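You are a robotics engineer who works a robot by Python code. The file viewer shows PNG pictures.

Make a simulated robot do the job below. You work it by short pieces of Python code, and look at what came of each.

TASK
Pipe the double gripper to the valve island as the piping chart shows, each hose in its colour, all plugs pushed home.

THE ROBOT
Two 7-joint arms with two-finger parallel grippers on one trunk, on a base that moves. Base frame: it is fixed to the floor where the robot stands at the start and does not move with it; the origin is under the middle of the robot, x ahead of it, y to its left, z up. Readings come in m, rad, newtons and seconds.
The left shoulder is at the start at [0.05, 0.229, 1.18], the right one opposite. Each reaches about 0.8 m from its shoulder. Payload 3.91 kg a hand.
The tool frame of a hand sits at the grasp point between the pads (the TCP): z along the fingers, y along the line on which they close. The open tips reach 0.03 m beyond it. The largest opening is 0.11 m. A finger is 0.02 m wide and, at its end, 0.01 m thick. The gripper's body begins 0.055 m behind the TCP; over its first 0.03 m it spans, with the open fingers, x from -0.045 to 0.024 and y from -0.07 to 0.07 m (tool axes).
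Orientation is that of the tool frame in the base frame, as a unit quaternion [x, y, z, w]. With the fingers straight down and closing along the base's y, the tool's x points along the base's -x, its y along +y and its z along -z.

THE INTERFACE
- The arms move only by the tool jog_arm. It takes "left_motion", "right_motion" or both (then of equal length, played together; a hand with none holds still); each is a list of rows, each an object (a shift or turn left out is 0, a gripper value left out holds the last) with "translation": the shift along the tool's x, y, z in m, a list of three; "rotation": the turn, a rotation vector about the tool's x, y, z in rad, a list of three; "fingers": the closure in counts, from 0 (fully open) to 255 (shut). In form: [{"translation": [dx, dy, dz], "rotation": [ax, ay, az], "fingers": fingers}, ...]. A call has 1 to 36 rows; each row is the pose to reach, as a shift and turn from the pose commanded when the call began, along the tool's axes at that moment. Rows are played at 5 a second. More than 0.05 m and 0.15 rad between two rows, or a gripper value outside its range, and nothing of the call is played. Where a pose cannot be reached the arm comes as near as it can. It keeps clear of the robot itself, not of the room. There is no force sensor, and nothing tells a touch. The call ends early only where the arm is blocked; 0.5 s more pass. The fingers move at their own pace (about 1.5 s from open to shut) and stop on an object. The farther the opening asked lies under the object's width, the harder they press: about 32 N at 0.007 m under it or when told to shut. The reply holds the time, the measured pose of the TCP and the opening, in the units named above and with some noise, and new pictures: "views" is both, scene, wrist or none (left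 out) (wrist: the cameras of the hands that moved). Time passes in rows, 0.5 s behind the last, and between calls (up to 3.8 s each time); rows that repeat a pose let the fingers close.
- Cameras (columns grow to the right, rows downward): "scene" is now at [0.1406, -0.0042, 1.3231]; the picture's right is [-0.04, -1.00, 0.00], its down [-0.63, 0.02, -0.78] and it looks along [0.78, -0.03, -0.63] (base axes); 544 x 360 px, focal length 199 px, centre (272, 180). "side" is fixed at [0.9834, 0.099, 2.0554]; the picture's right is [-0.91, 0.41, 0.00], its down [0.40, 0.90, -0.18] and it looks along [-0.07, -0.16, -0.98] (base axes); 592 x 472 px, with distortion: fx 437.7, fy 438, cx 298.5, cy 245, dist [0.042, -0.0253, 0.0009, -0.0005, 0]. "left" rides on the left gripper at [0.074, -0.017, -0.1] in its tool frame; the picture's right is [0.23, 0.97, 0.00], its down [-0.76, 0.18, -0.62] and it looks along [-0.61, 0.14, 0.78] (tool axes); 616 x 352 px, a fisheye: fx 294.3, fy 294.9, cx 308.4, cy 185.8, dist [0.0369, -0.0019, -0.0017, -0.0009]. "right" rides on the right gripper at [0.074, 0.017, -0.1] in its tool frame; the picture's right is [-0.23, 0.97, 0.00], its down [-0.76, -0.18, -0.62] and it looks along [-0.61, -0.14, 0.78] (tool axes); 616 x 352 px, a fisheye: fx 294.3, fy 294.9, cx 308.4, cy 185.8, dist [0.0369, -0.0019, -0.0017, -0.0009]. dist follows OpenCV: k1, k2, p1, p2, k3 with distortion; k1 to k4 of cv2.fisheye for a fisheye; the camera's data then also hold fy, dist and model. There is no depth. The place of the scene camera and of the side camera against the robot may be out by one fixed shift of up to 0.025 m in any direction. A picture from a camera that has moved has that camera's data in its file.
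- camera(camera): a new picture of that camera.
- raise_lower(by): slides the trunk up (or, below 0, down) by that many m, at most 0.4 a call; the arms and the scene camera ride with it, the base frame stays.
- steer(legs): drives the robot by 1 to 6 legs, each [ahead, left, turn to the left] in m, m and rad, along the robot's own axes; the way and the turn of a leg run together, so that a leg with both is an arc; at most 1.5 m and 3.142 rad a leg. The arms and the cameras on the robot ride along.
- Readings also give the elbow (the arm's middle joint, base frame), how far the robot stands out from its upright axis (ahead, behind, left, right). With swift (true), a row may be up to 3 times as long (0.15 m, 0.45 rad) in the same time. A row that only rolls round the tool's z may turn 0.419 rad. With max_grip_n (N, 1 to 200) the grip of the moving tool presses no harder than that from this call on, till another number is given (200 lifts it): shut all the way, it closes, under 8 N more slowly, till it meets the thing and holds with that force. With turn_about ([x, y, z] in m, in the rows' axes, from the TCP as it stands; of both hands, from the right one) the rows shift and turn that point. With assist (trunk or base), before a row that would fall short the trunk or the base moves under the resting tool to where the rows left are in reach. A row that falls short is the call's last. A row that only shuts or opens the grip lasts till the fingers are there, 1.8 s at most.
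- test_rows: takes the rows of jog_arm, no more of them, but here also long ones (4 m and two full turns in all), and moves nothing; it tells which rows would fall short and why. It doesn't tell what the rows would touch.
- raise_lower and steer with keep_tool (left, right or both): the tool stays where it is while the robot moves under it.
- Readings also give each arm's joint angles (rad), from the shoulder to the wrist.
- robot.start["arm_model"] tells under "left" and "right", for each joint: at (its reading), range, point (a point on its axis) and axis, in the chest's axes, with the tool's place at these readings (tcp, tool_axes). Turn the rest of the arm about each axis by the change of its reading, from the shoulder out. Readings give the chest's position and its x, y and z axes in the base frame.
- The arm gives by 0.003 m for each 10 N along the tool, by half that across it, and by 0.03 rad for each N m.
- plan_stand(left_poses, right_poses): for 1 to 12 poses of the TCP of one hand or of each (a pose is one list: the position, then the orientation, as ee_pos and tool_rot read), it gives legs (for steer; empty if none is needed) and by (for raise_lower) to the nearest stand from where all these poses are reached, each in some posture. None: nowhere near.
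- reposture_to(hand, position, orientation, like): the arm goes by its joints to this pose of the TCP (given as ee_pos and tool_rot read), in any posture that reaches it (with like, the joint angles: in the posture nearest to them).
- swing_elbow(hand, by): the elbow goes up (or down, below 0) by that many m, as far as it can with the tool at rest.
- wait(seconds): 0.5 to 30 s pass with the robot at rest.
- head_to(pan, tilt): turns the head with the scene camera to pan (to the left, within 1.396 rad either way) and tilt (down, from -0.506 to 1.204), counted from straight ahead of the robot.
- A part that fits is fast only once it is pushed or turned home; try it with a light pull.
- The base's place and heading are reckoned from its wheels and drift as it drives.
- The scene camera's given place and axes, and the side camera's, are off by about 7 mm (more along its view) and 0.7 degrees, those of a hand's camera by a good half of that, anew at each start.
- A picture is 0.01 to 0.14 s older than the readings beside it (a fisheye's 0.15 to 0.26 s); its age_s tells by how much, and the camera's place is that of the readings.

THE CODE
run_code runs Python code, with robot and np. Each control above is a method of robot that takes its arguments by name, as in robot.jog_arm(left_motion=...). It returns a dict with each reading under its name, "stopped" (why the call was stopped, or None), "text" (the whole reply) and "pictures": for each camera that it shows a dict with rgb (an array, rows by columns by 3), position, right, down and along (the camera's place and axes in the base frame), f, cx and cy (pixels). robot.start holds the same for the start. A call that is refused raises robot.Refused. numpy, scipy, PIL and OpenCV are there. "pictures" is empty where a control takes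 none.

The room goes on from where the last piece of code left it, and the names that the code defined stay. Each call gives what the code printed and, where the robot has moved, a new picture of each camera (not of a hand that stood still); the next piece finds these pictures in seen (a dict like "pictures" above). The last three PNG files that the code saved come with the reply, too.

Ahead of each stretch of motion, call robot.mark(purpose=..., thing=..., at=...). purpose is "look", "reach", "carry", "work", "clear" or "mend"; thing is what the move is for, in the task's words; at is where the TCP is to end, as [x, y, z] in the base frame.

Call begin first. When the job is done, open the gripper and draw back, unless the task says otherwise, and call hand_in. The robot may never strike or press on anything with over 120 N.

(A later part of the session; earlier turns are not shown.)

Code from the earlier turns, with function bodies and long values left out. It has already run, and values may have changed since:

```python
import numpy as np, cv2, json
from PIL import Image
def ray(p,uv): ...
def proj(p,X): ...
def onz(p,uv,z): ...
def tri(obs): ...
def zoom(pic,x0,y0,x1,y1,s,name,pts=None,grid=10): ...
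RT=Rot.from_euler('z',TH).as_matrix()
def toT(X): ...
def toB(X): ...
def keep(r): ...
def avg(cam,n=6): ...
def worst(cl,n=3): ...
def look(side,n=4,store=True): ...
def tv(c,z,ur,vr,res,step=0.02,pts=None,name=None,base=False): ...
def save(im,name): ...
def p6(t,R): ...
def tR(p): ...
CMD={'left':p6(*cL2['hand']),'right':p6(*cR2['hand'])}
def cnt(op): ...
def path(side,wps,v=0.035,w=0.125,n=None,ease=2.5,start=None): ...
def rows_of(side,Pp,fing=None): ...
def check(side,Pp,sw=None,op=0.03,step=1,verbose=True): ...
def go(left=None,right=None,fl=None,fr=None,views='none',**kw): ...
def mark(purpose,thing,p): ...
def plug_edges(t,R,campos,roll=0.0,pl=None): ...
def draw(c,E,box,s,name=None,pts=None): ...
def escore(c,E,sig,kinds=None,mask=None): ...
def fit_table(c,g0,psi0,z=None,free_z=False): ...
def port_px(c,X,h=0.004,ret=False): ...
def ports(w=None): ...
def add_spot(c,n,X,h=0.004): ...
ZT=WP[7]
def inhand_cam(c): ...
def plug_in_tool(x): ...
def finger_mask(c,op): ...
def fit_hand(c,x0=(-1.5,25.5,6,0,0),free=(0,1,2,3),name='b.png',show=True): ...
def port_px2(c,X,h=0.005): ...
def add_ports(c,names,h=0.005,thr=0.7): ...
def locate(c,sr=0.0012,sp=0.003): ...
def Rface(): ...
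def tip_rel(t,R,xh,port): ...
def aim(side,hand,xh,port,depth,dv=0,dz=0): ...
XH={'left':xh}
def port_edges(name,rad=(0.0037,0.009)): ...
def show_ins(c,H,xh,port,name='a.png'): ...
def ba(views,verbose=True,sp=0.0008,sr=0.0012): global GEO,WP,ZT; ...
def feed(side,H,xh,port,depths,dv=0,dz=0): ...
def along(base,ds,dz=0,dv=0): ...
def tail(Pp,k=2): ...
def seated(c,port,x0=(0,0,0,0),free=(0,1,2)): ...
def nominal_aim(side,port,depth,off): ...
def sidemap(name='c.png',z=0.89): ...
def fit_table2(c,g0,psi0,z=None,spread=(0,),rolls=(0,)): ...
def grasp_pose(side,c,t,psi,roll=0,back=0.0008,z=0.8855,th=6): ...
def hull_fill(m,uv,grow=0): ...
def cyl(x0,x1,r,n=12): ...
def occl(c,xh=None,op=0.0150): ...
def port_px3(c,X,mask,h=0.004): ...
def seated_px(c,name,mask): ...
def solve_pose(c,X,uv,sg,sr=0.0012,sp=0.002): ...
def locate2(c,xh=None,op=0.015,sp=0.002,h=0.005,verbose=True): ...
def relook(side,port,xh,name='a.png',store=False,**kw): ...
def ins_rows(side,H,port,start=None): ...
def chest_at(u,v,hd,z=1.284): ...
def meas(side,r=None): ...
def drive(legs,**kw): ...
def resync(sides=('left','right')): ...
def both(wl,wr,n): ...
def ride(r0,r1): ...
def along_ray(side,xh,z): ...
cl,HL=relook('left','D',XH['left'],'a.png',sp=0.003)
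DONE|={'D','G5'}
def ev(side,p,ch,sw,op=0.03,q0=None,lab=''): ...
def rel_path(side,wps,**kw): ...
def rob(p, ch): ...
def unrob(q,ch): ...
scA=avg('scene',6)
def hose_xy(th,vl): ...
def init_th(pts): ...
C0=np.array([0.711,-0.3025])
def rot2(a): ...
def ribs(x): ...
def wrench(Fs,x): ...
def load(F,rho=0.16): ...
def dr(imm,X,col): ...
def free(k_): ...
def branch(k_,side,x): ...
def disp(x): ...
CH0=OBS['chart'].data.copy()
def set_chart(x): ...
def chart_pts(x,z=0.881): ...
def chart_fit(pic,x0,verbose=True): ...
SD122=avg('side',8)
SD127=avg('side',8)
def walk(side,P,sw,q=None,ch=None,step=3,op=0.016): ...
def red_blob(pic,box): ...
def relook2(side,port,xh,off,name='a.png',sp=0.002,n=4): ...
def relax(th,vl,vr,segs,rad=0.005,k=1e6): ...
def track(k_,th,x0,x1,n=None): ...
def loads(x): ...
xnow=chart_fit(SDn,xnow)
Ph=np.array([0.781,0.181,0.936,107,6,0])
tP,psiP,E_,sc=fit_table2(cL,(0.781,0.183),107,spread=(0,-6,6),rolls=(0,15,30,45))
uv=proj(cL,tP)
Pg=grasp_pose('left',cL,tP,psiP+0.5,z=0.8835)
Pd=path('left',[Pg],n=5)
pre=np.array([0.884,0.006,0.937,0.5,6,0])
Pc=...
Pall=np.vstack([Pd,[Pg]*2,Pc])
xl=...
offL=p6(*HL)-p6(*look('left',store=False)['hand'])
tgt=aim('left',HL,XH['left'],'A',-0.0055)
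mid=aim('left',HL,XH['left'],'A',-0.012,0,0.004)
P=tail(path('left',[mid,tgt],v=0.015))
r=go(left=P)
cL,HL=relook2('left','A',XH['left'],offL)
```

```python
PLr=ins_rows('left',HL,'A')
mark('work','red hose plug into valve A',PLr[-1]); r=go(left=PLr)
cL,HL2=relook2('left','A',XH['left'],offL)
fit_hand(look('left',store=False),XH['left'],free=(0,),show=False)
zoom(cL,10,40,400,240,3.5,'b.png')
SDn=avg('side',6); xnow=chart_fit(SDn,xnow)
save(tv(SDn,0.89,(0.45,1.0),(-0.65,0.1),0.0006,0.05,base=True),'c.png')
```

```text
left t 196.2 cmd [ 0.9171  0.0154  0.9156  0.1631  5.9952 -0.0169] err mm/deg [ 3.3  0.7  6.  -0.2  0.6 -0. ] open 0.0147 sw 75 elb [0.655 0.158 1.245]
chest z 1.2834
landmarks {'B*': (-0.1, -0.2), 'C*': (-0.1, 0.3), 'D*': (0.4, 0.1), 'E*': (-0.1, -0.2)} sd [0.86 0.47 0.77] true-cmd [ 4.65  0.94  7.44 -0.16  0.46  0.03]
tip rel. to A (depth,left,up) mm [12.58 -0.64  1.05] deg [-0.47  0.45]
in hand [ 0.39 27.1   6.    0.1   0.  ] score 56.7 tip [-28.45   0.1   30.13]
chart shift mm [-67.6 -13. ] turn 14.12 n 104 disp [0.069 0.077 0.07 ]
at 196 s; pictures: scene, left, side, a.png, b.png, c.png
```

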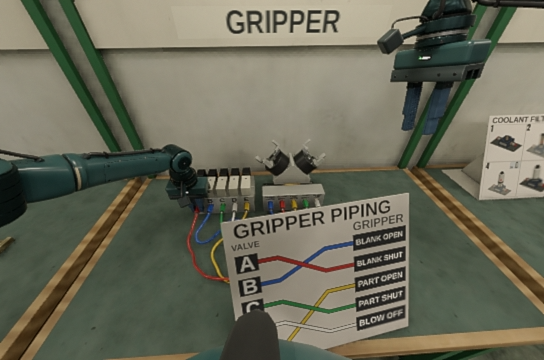

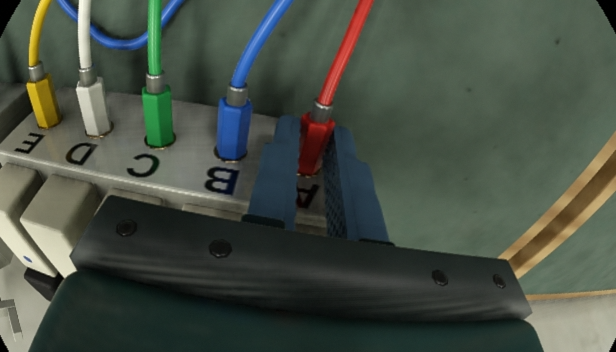

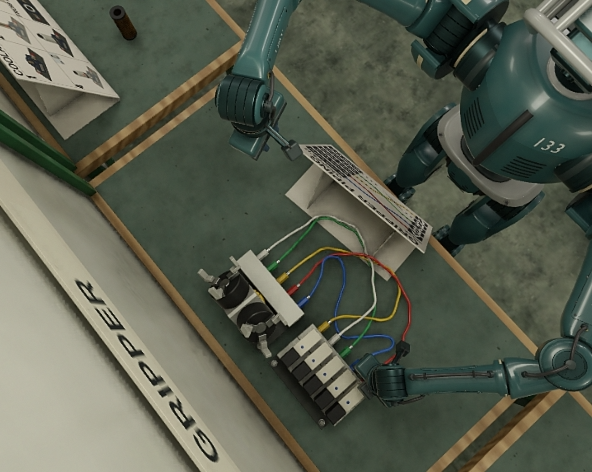

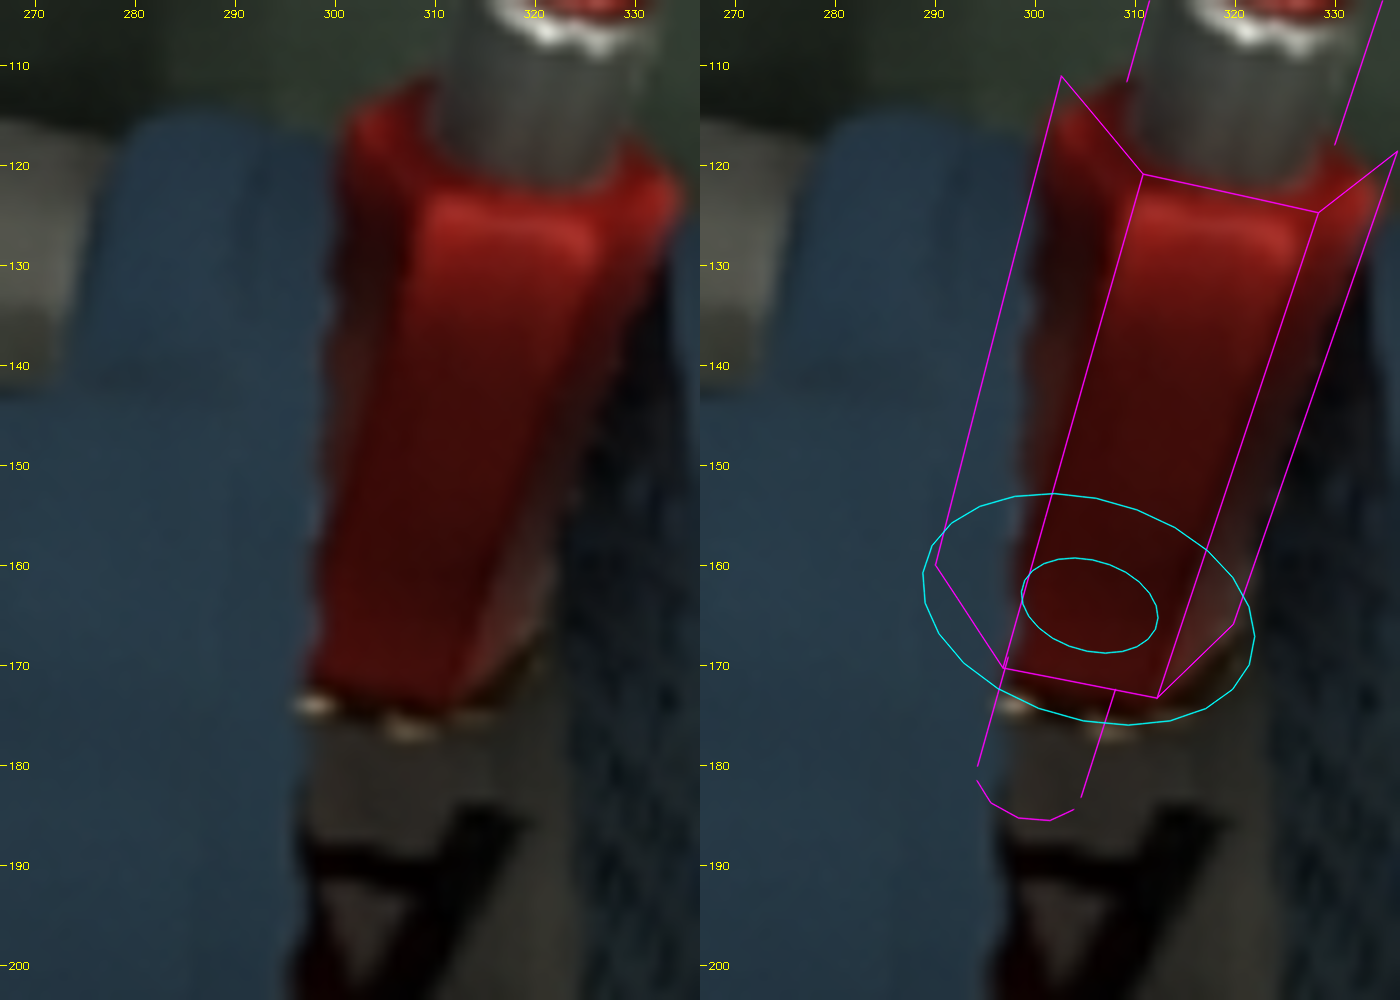

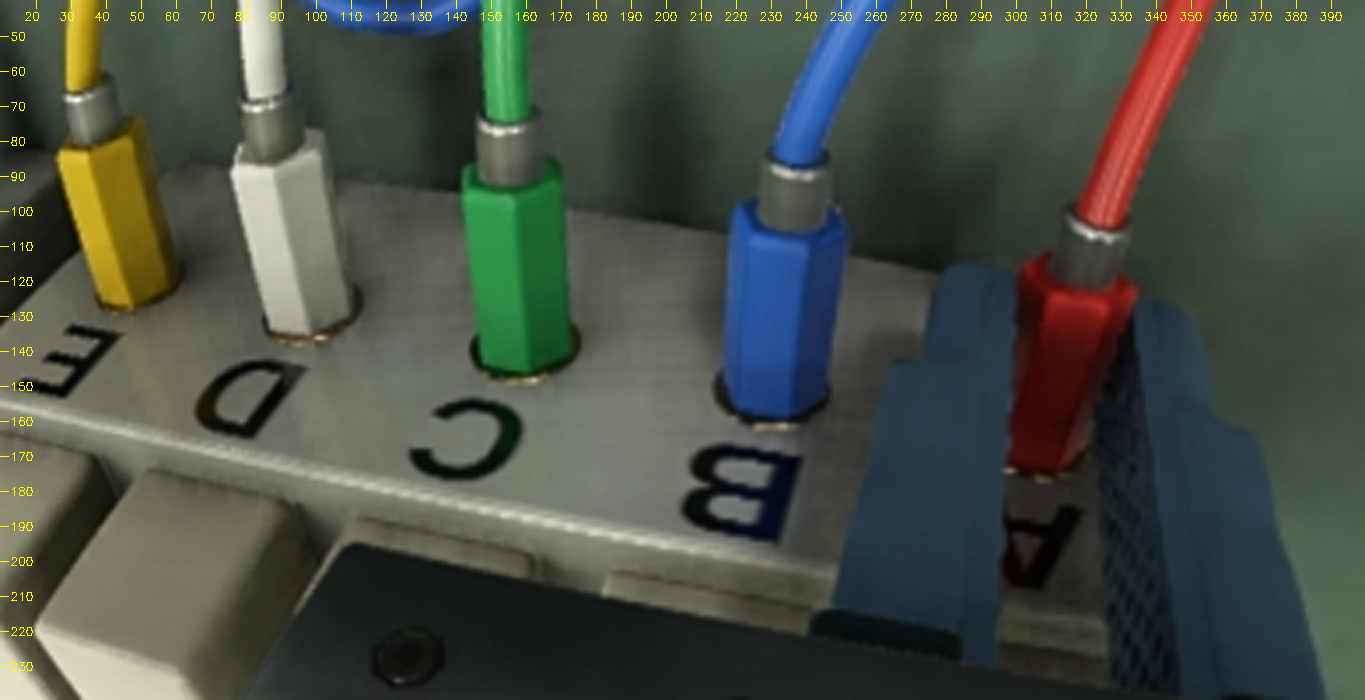

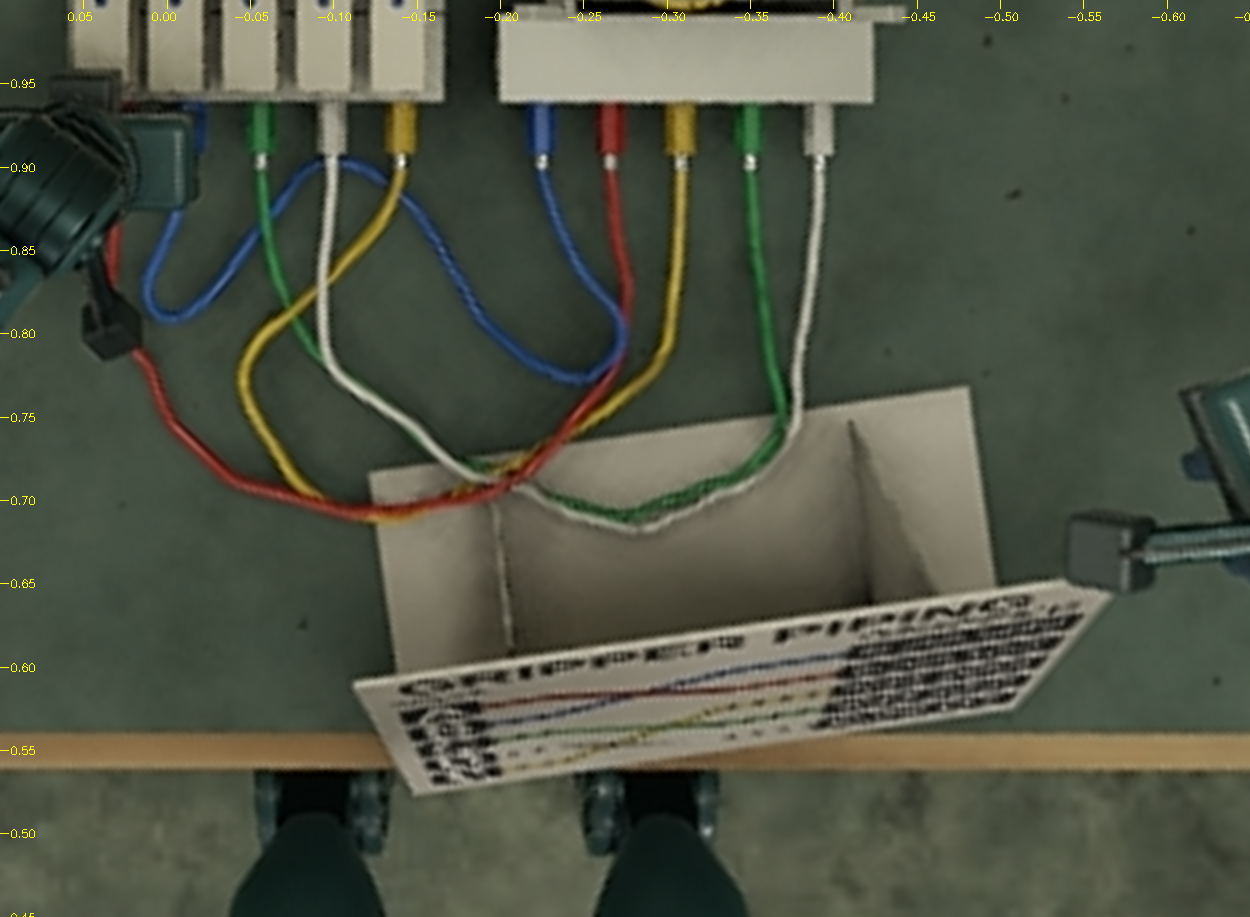

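```python
DONE.add('A'); set_chart(xnow)
def cpt(P_,x): return np.r_[C0+x[:2]+rot2(x[2])@(np.array(P_[:2])-C0),P_[2]]
TL=cpt([0.786,-0.125,1.147],xnow); TR=cpt([0.748,-0.49,1.147],xnow); print(TL,TR)
scn=avg('scene',4); zoom(scn,200,170,430,360,5,'a.png',pts=proj(scn,toB(np.array([TL,TR])))); zoom(SDn,270,120,470,300,5,'b.png',pts=proj(SDn,toB(np.array([TL,TR]))))
ya=np.degrees(np.arctan2((TL-TR)[1],(TL-TR)[0]))-90; print('yaw',ya)
dn=np.r_[rot2(ya)@[-0.5,0],-0.866]; M_=(TL+TR)/2+0.02*(TL-TR)/np.linalg.norm(TL-TR)
Gc=np.r_[M_+0.05*dn,ya-90,-12,-30]; print(np.round(Gc,4),np.round(tR(Gc)[1][:,2],3),np.round(dn,3),np.round(tR(Gc)[1][:,1]@dn,3))
Gp=Gc.copy(); Gp[:3]-=tR(Gc)[1][:,2]*0.075
PRa=tail(path('right',[[0.75,-0.39,1.23,-78,-8,-25],Gp],v=0.035))
q=walk('right',np.vstack([PRa,[Gc]]),75,op=0.04)
print(robot.test_rows(right_motion=rows_of('right',np.vstack([PRa,[Gc],[Gc+[0.035,0.025,0,2,0,0]]])))['text'])
```

```text
[ 0.6729 -0.125   1.147 ] [ 0.725  -0.4883  1.147 ]
yaw 8.172271318724
[  0.6713  -0.2904   1.1037 -81.8277 -12.     -30.    ] [-0.514  0.136 -0.847] [-0.495 -0.071 -0.866] -0.0
 [  0.78   -0.487   1.25  -70.05   -0.586 -12.991] sw 75 e 0.0000 fing-chart 0.109, body-chart 0.193, wrist-chart 0.205 q [ 2.21  0.76 -1.98  1.45 -1.05  1.89 -1.28]
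 [  0.754  -0.401   1.234 -77.324  -7.331 -24.052] sw 75 e 0.0000 fing-chart 0.093, body-chart 0.172, wrist-chart 0.186 q [ 2.07  0.62 -1.88  1.41 -0.84  1.92 -0.95]
 [  0.719  -0.319   1.185 -81.426 -11.498 -29.622] sw 75 e 0.0000 fing-chart 0.040, body-chart 0.113, wrist-chart 0.131 q [ 1.94  0.55 -1.83  1.53 -0.74  1.73 -0.7 ]
 [  0.71   -0.301   1.167 -81.828 -12.    -30.   ] sw 75 e 0.0000 fing-chart 0.025, body-chart 0.093, wrist-chart 0.111 q [ 1.9   0.53 -1.83  1.57 -0.75  1.66 -0.66]
 [  0.671  -0.29    1.104 -81.828 -12.    -30.   ] sw 75 e 0.0000 fing-chart 0.019, body-chart 0.020, wrist-chart 0.038 q [ 1.81  0.56 -1.87  1.76 -0.85  1.48 -0.58]
every row is in reach
at 196 s; pictures: scene, side, a.png, b.png
```

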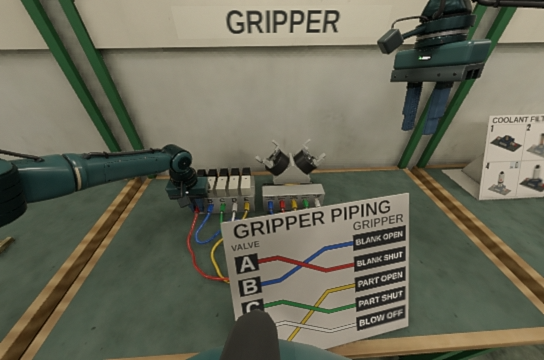

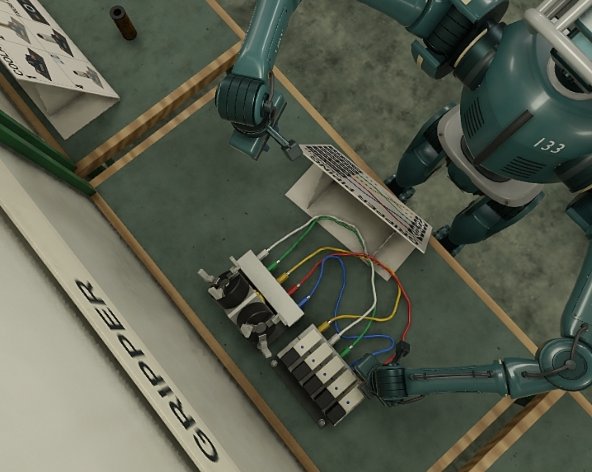

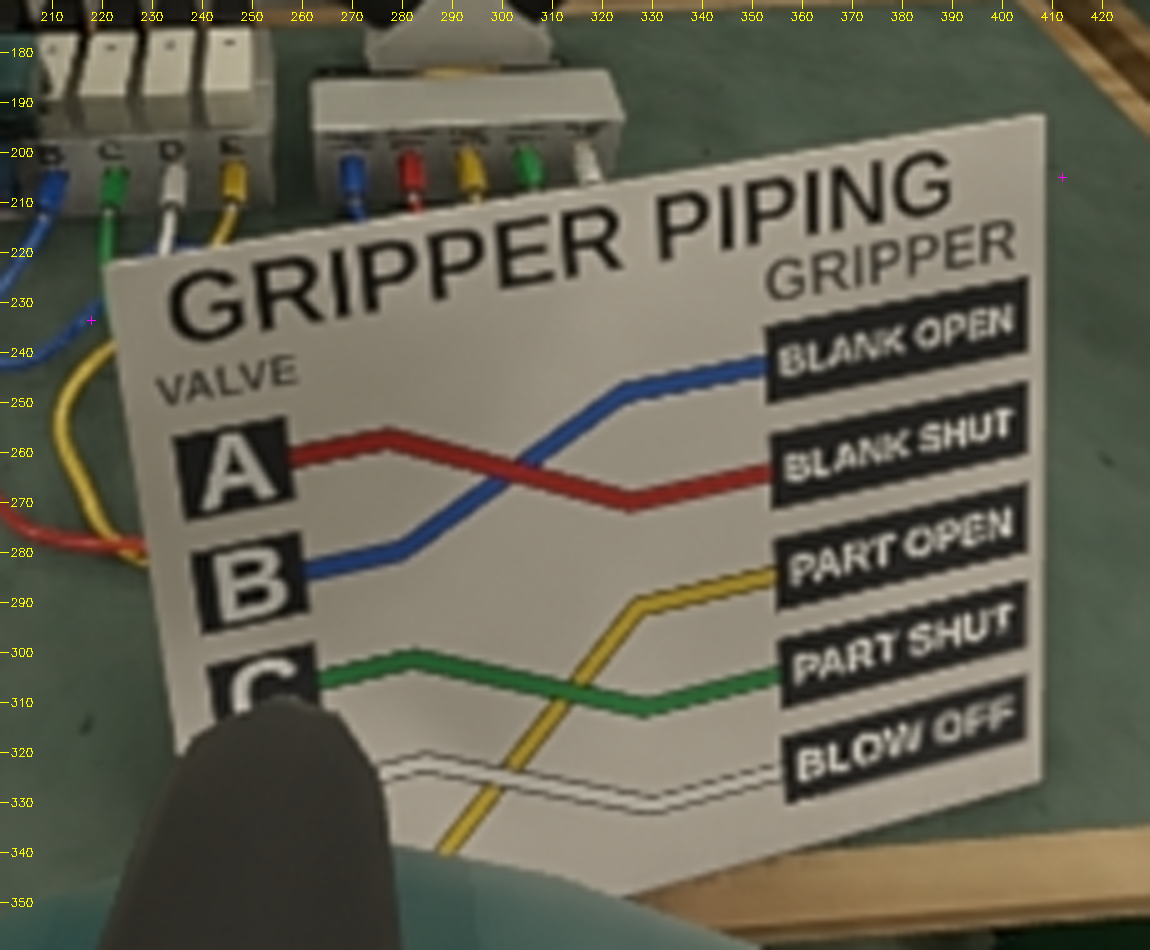

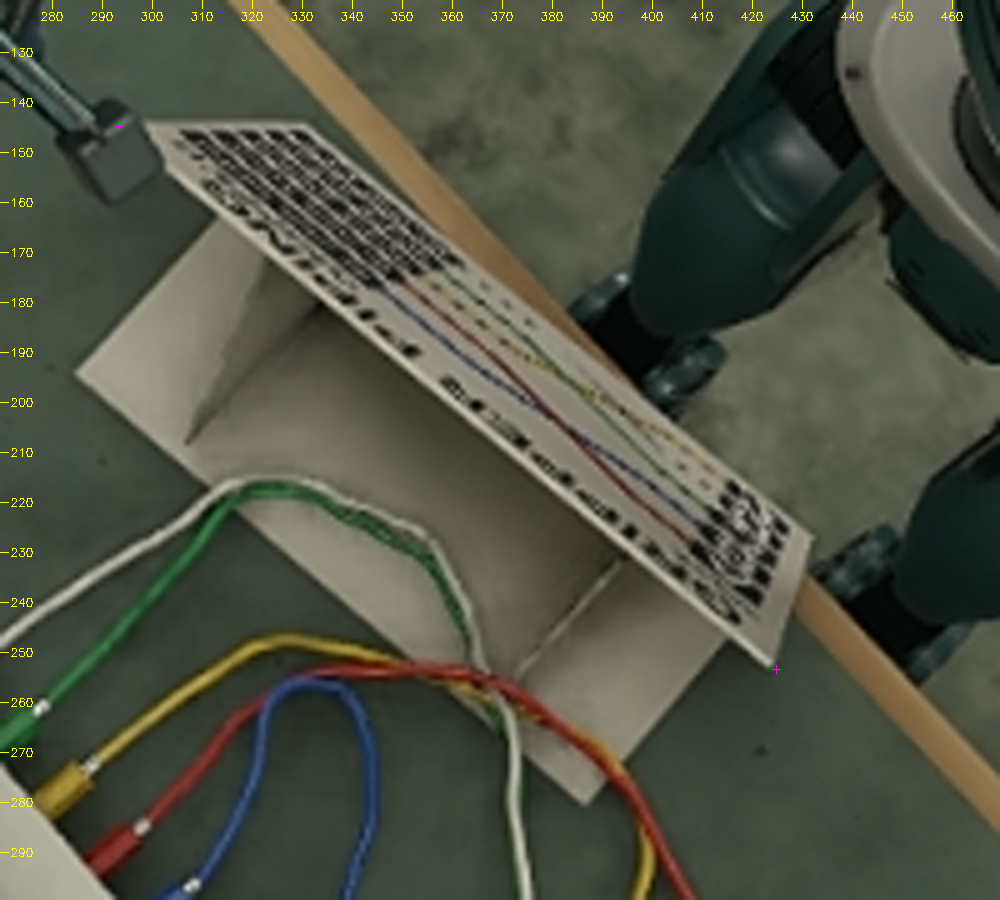

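```python
cR=look('right',store=False); zoom(cR,215,0,365,80,8,'a.png',pts=[proj(cR,TR),proj(cR,chart_pts(xnow)[1])])
def toTcam(p): 
    q=dict(p); q['position']=toT(p['position'])
    for k in('right','down','along'): q[k]=RT.T@np.array(p[k])
    return q
print(proj(cR,TR),proj(cR,chart_pts(xnow)[1]))
X,e=tri([(cR,np.array([265.5,54.5])),(toTcam(SD127),np.array([292.8,144.7]))]); print(X,e)
```

```text
[261.8265  54.2395] [346.2835  10.8524]
[ 0.7155 -0.502   1.1078] [array([0. , 0.4]), array([0.1, 0.1])]
at 196 s; pictures: a.png
```

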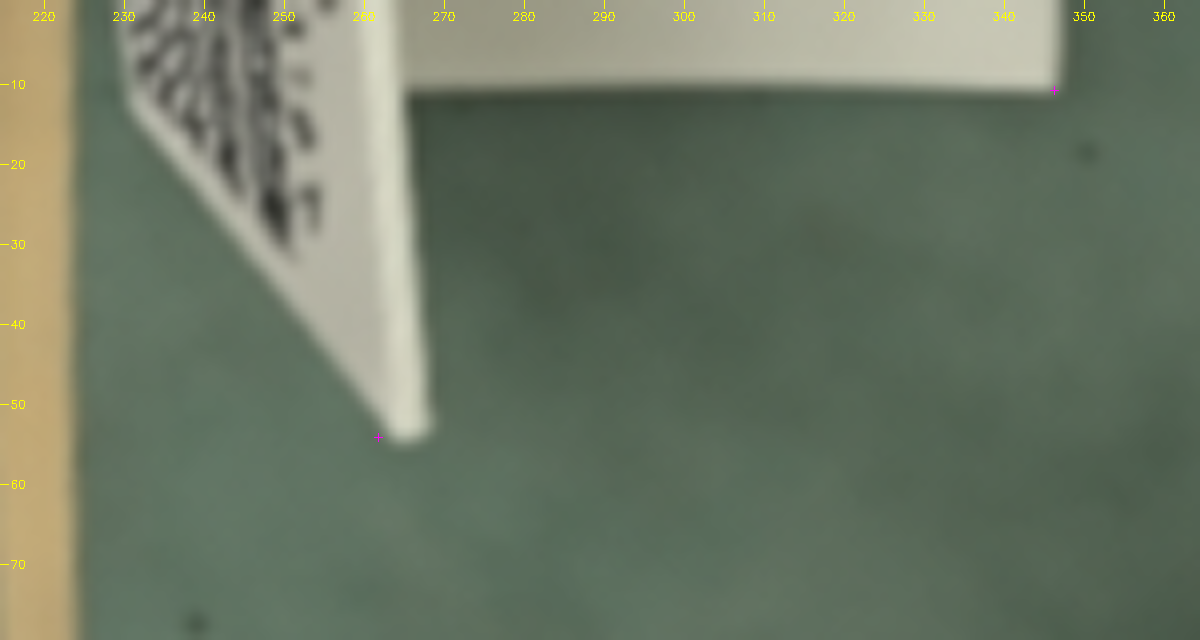

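```python
Gc[:3]+=0.002*np.r_[rot2(ya)@[0.866,0],-0.5]; Gp=Gc.copy(); Gp[:3]-=tR(Gc)[1][:,2]*0.08
PRa=tail(path('right',[[0.755,-0.39,1.235,-78,-8,-25],Gp],v=0.03))
PL1=rel_path('left',[[0.86,0.07,1.02,8,6,0],[0.70,0.23,1.08,20,6,0]],v=0.04)
check('left',PL1); check('right',PRa,op=0.045)
fl=[cnt(0.028)]*7+[0]*30
mark('clear','red hose plug in valve A',PL1[-1])
r=go(left=PL1,right=PRa,fl=fl,fr=cnt(0.045))
cR=look('right',store=False); print(np.round(p6(*cR['hand']),4))
s_=np.linspace(0,1,25)[:,None]; zoom(cR,100,0,520,300,3,'a.png',pts=proj(cR,TL*s_+TR*(1-s_))[:14])
```

```text
left rows 16 sw 75 ikerr 0.0008 fing-valve 0.009, body-valve 0.010, wrist-valve 0.028, j6-valve 0.091 q [ 2.59  1.54 -2.57  2.01  1.53 -1.51  0.8 ]
right rows 12 sw 75 ikerr 0.0000 fing-chart 0.031, body-chart 0.098, wrist-chart 0.116, cam-chart 0.149 q [ 1.91  0.52 -1.84  1.55 -0.74  1.67 -0.67]
left t 200.5 cmd [ 0.7   0.23  1.08 20.    6.    0.  ] err mm/deg [ 1.2 -0.7  4.8 -0.1 -0.1 -0.3] open 0.1101 sw 91 elb [0.399 0.334 1.288]
right t 200.5 cmd [  0.7142  -0.3011   1.1705 -81.8277 -12.     -30.    ] err mm/deg [ 0.2 -0.8 -1.   0.1  0.2 -0.2] open 0.0455 sw 68 elb [ 0.64  -0.562  1.391]
chest z 1.2861
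[  0.7148  -0.3019   1.1695 -81.82   -11.7835 -30.2035]
at 201 s; pictures: scene, right, left, side, a.png
```

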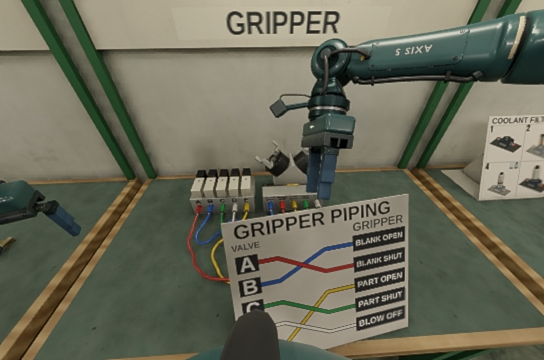

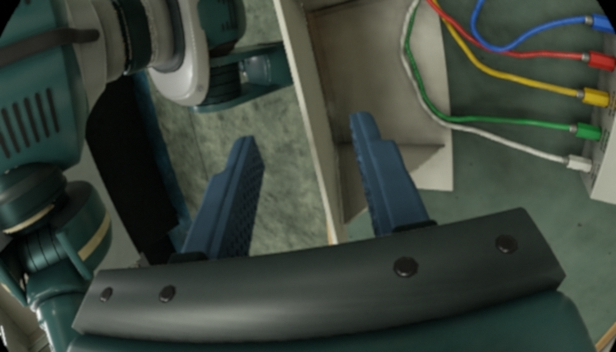

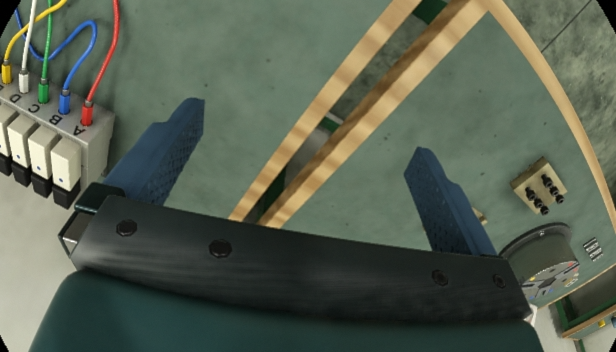

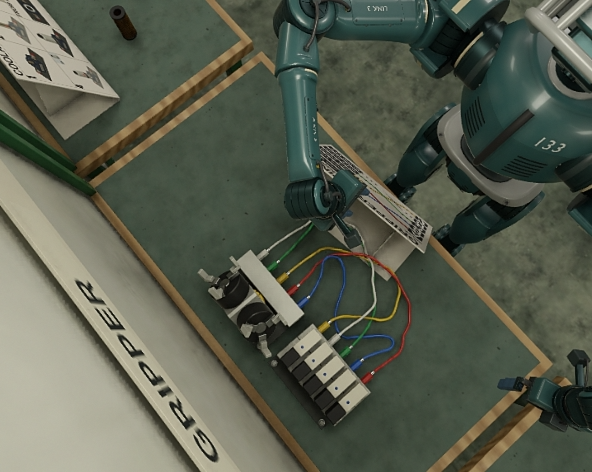

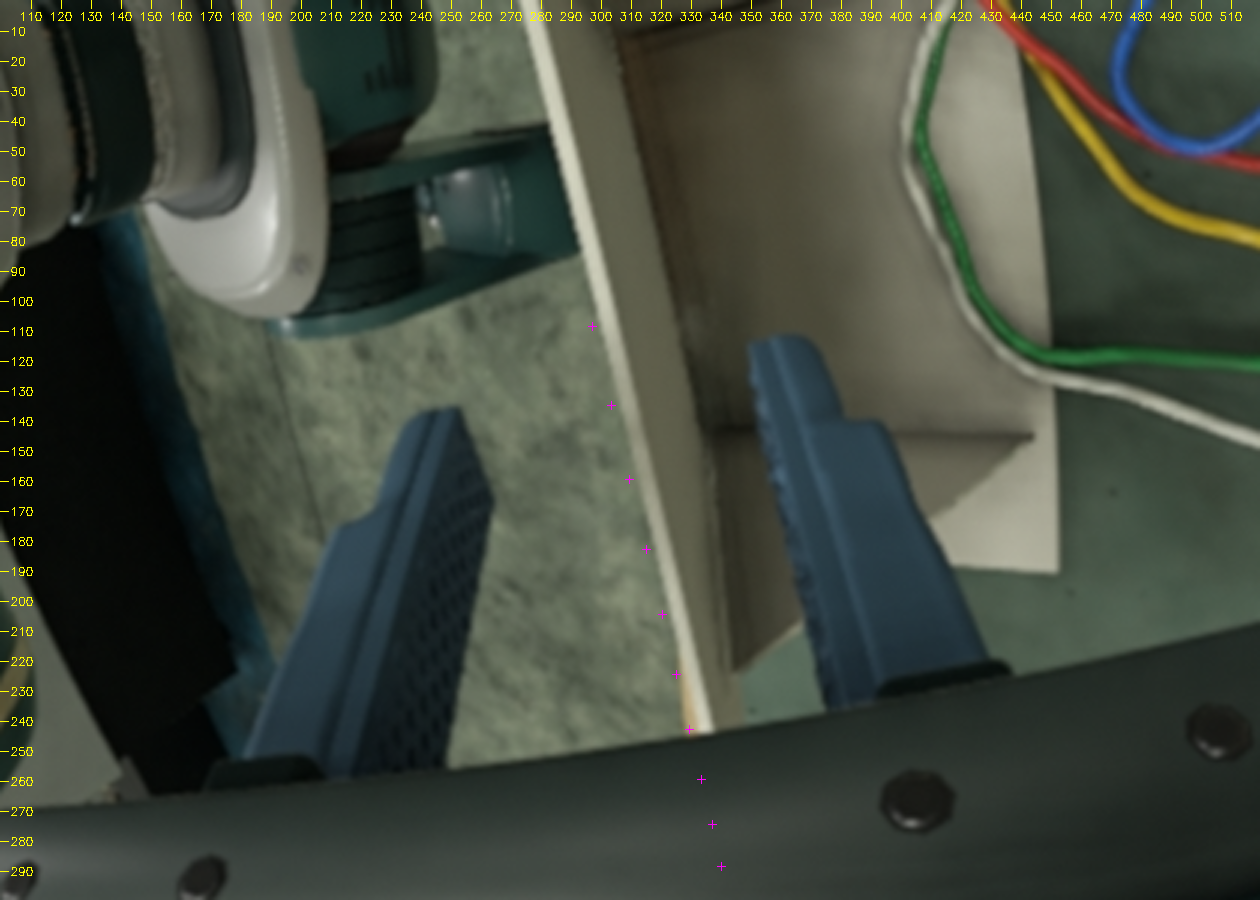

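```python
Gc[:3]+=0.0007*np.r_[rot2(ya)@[0.866,0],-0.5]; xg=xnow.copy()
def hand_for(x,dz=0.0):
    loc=rot2(-xg[2])@(Gc[:2]-C0-xg[:2]); p=Gc.copy(); p[:2]=C0+x[:2]+rot2(x[2])@loc; p[2]+=dz; p[3]+=x[2]-xg[2]; return p
xt=np.array([-0.0355,0.011,16.]); print(np.round(disp(xt),3))
Pd=path('right',[Gc],v=0.025)
mark('mend','piping chart',Gc); r=go(right=np.vstack([Pd,[Gc]*2]),fr=[cnt(0.045)]*(len(Pd)-2)+[cnt(0.03)]*2+[255]*2)
chart_fit(avg('side',3),xnow)
if r['right_opening']<0.006:
    Pm=tail(path('right',[hand_for(xt,0.001)],n=8),1)
    mark('mend','piping chart',Pm[-1]); r=go(right=Pm)
    SDn=avg('side',6); x1=chart_fit(SDn,xt); save(tv(SDn,0.89,(0.45,1.0),(-0.65,0.1),0.0006,0.05,base=True),'c.png')
```

```text
[0.037 0.038 0.036]
right t 203.0 cmd [  0.6737  -0.2901   1.1024 -81.8277 -12.     -30.    ] err mm/deg [-1.6  0.2 -1.6  0.4  0.2 -0.2] open 0.0029 sw 67 elb [ 0.643 -0.567  1.37 ]
chest z 1.2843
chart shift mm [-67.4 -13. ] turn 14.12 n 95 disp [0.069 0.076 0.07 ]
right t 205.1 cmd [  0.7049  -0.2651   1.1033 -79.9436 -12.     -30.    ] err mm/deg [-0.2 -0.  -1.7  0.2  0.4 -0.4] open 0.0029 sw 66 elb [ 0.661 -0.532  1.36 ]
chest z 1.2843
chart shift mm [-36.3   9.3] turn 16.01 n 95 disp [0.037 0.04  0.036]
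at 205 s; pictures: scene, right, side, c.png
```

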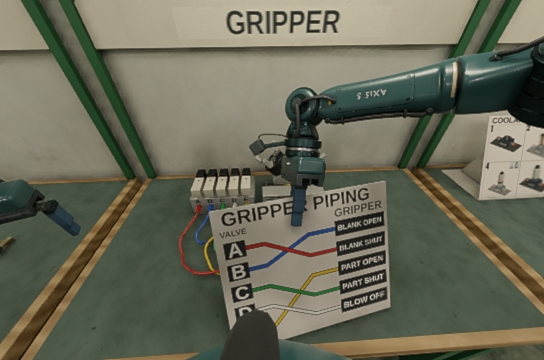

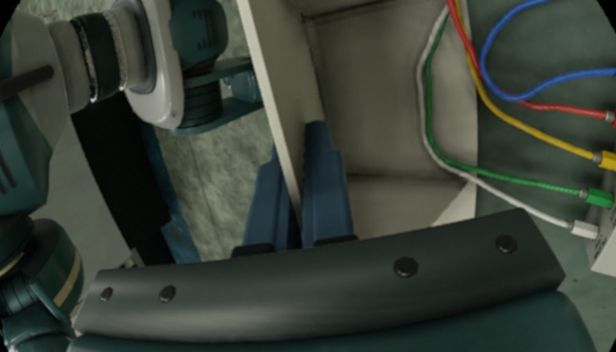

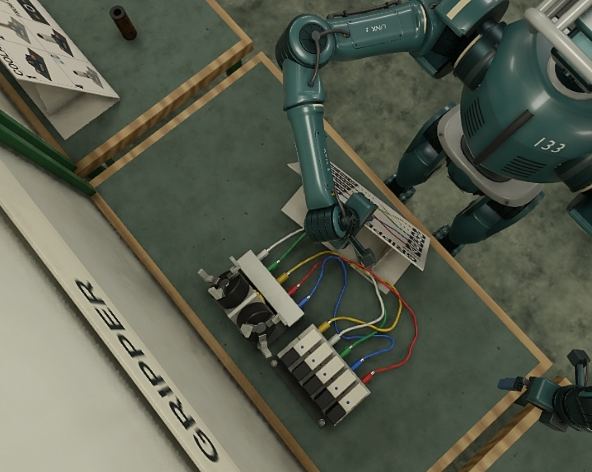

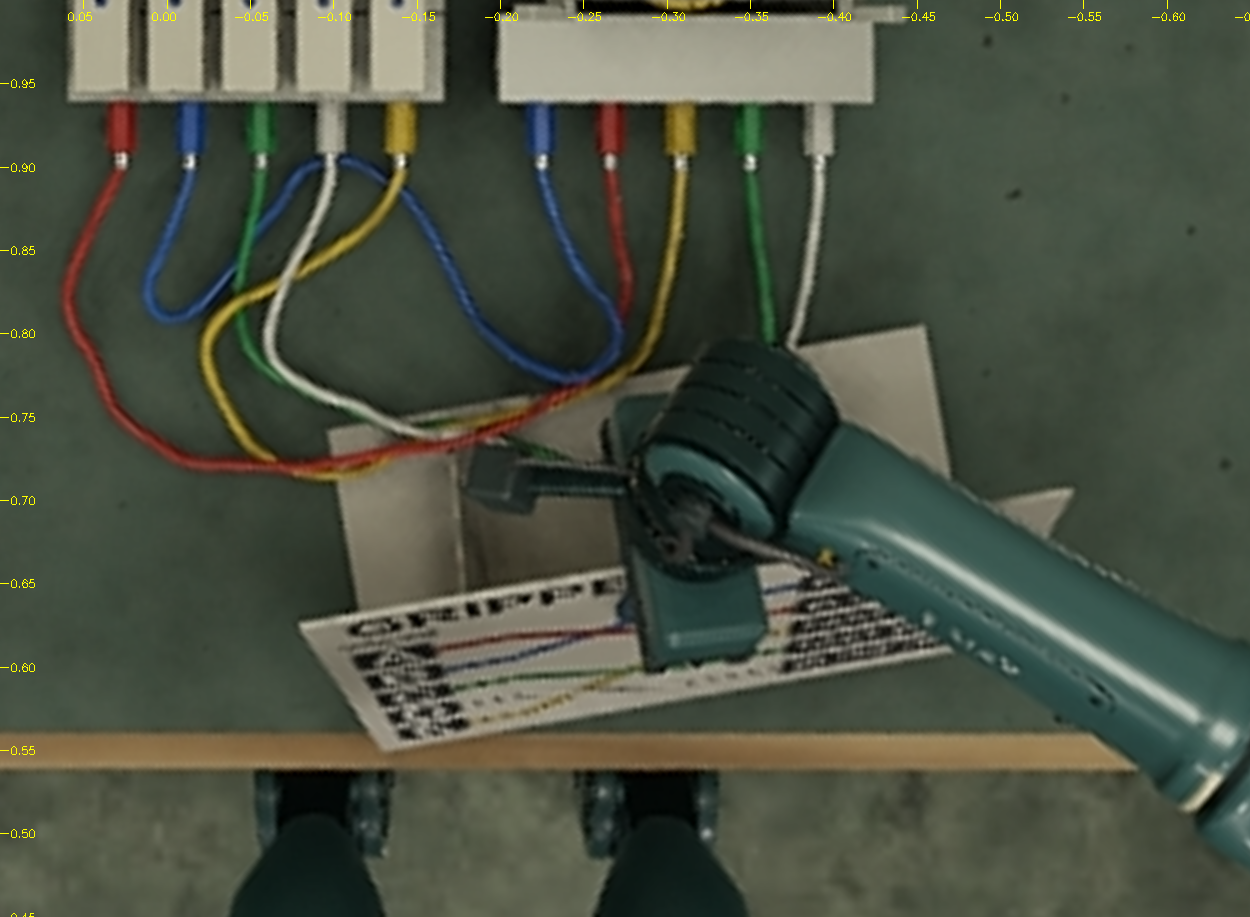

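```python
hold=CMD['right']+[0,0,-0.001,0,0,0]
mark('mend','piping chart',hold); r=go(right=[hold]*3,fr=cnt(0.035))
x2=chart_fit(avg('side',6),x1)
r=keep(robot.wait(seconds=6)); x3=chart_fit(avg('side',6),x2)
```

```text
right t 206.5 cmd [  0.7049  -0.2651   1.1024 -79.9436 -12.     -30.    ] err mm/deg [ 3.  -0.6 -1.6 -0.1  0.4 -0.2] open 0.0351 sw 66 elb [ 0.66  -0.532  1.368]
chest z 1.2856
chart shift mm [-48.   3.] turn 19.46 n 97 disp [0.048 0.055 0.048]
chart shift mm [-48.2   2.9] turn 19.57 n 95 disp [0.048 0.055 0.048]
at 213 s; pictures: scene, right, side
```

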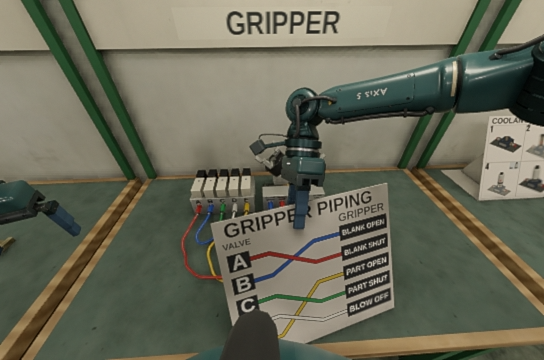

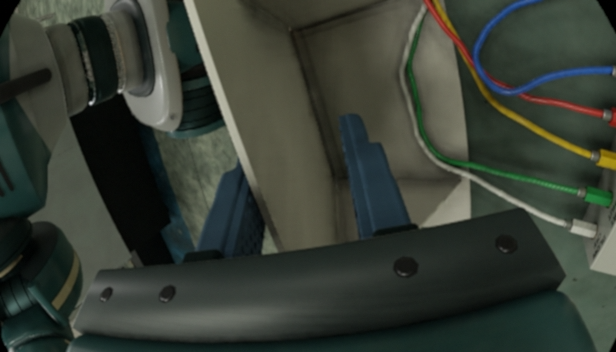

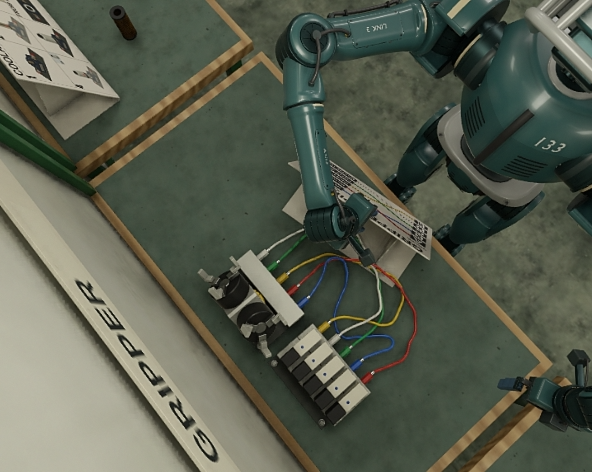

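```python
SDn=avg('side',8); save(tv(SDn,0.89,(0.45,1.0),(-0.65,0.1),0.0006,0.05,base=True),'c.png')
cR=look('right',n=6,store=False); zoom(cR,150,0,616,270,3,'a.png')
scn=avg('scene',6); zoom(scn,160,170,330,320,7,'b.png')
```

```text
at 213 s; pictures: c.png, a.png, b.png
```

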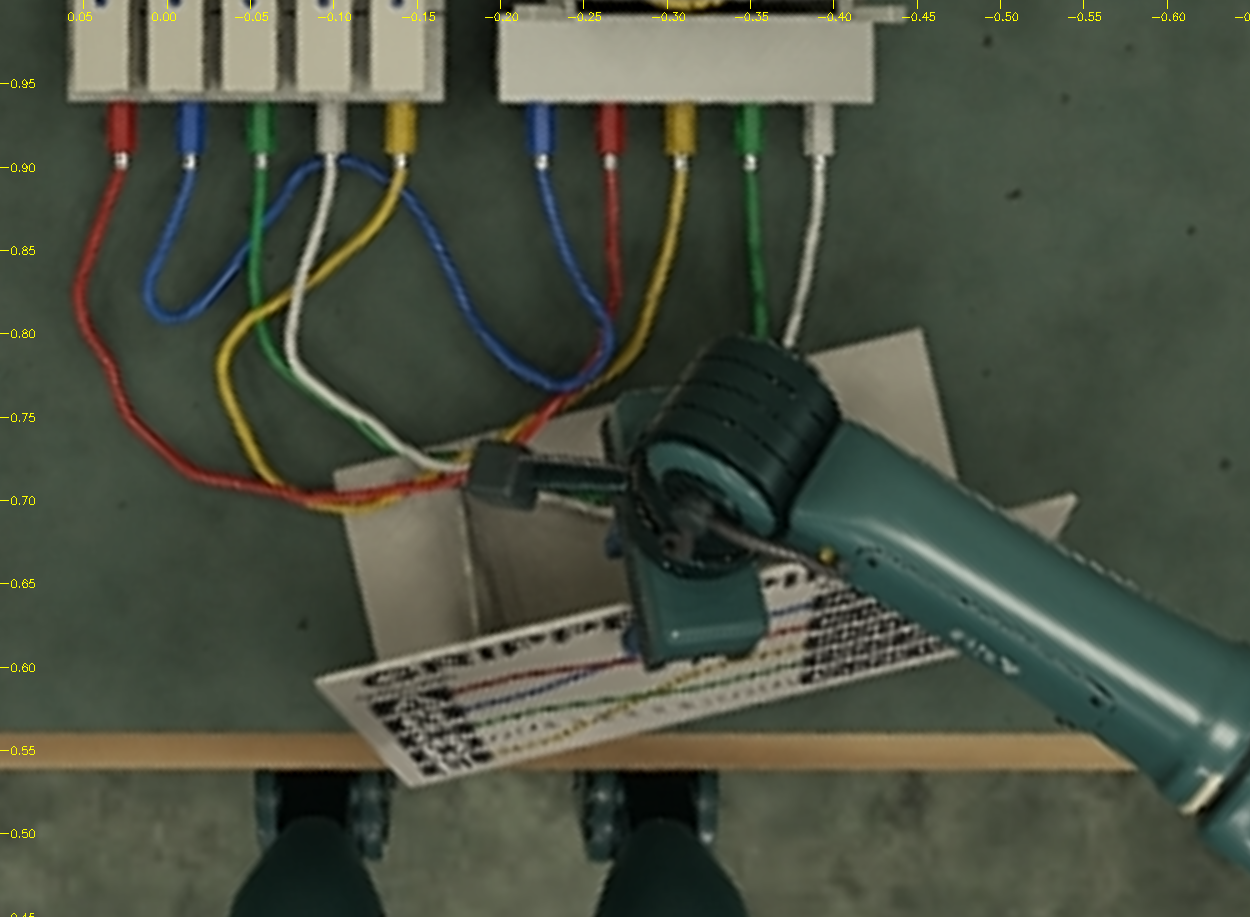

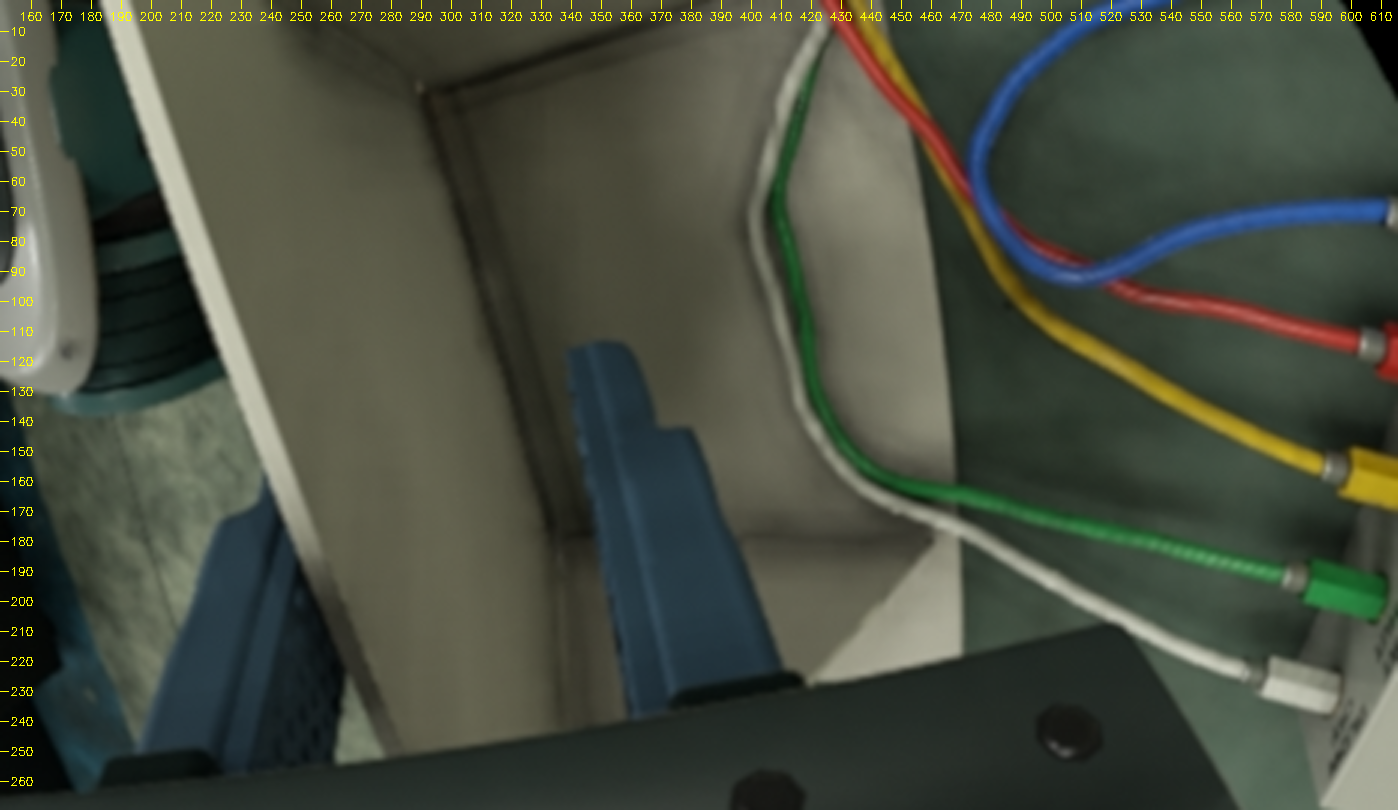

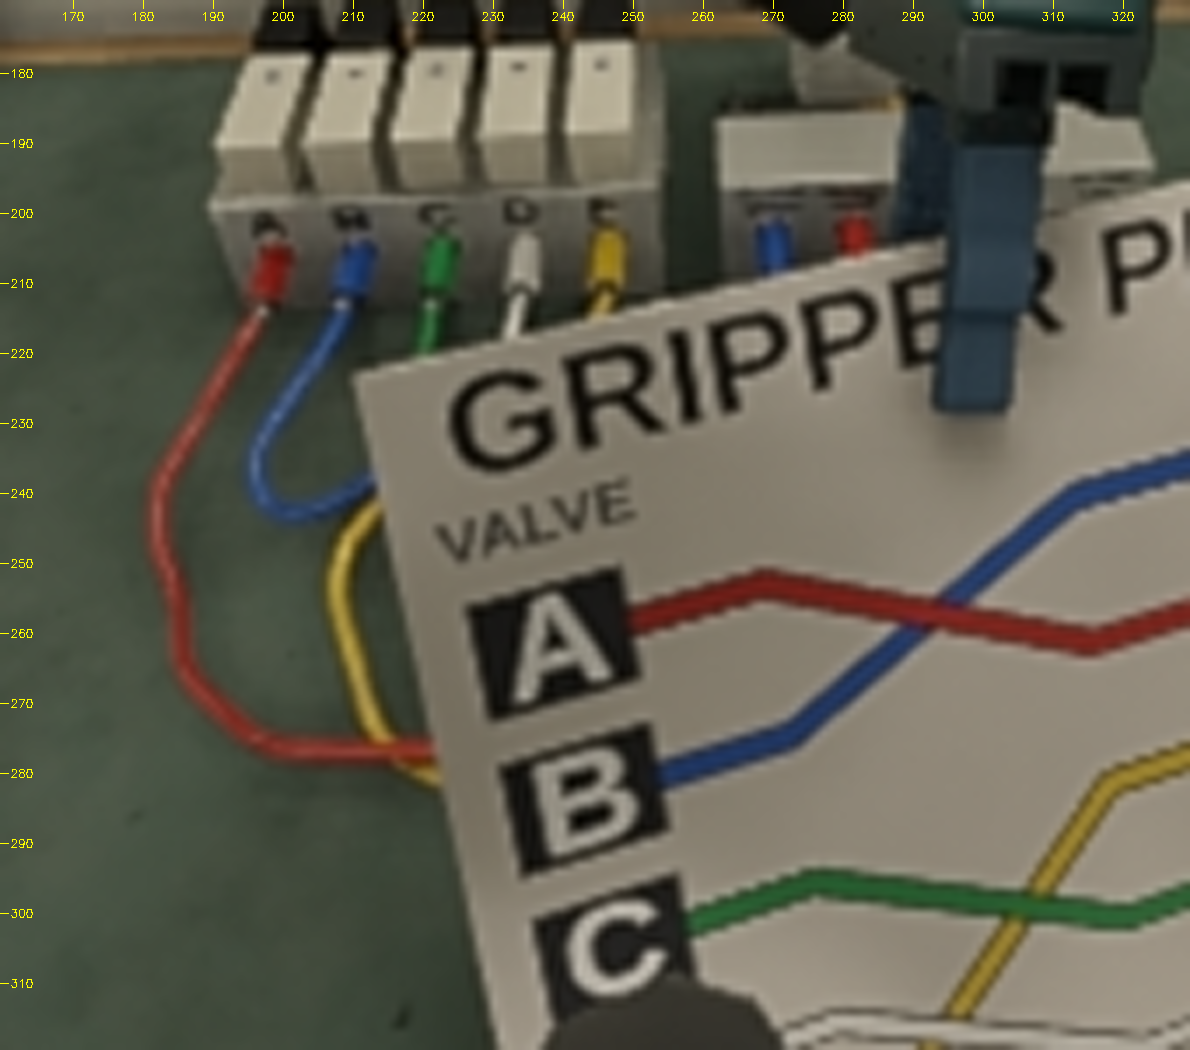

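```python
def on_plane(c,uv,A_,n):
    d=ray(c,np.array(uv,float)); o=np.array(c['position']); return o+d*((A_-o)@n)/(d@n)
def rib_edge(c,x,k,pxs):
    A_,B_=ribs(x)[k]; e=(B_-A_)/np.linalg.norm(B_-A_); n=np.r_[-e[1],e[0],0]
    for uv in pxs:
        X=on_plane(c,uv,np.r_[A_,0.88],n); print(uv,'back from tip %.3f height %.3f'%((X[:2]-A_)@e,X[2]-ZT))
print(np.round(onz(cR,np.array([461,179.]),ZT+0.003),4),ribs(x3)[1][0])
rib_edge(cR,x3,1,[(461,179),(440,204),(421,226)])
sdT=toTcam(SD122); zoom(SD122,280,135,345,220,12,'a.png'); 
print(CH0.shape,CH0.min(0),CH0.max(0))
zoom(scA,110,140,430,360,4,'b.png') if False else None
Image.fromarray(cv2.resize(avg('left',3)['rgb'],None,fx=2,fy=2)).save('b.png')
```

```text
[ 0.7747 -0.3859  0.8822] [ 0.7719 -0.3856]
(461, 179) back from tip -0.003 height 0.005
(440, 204) back from tip 0.013 height 0.061
(421, 226) back from tip 0.024 height 0.101
(2902, 3) [ 0.597 -0.495  0.884] [ 0.828 -0.109  1.146]
at 213 s; pictures: a.png, b.png
```

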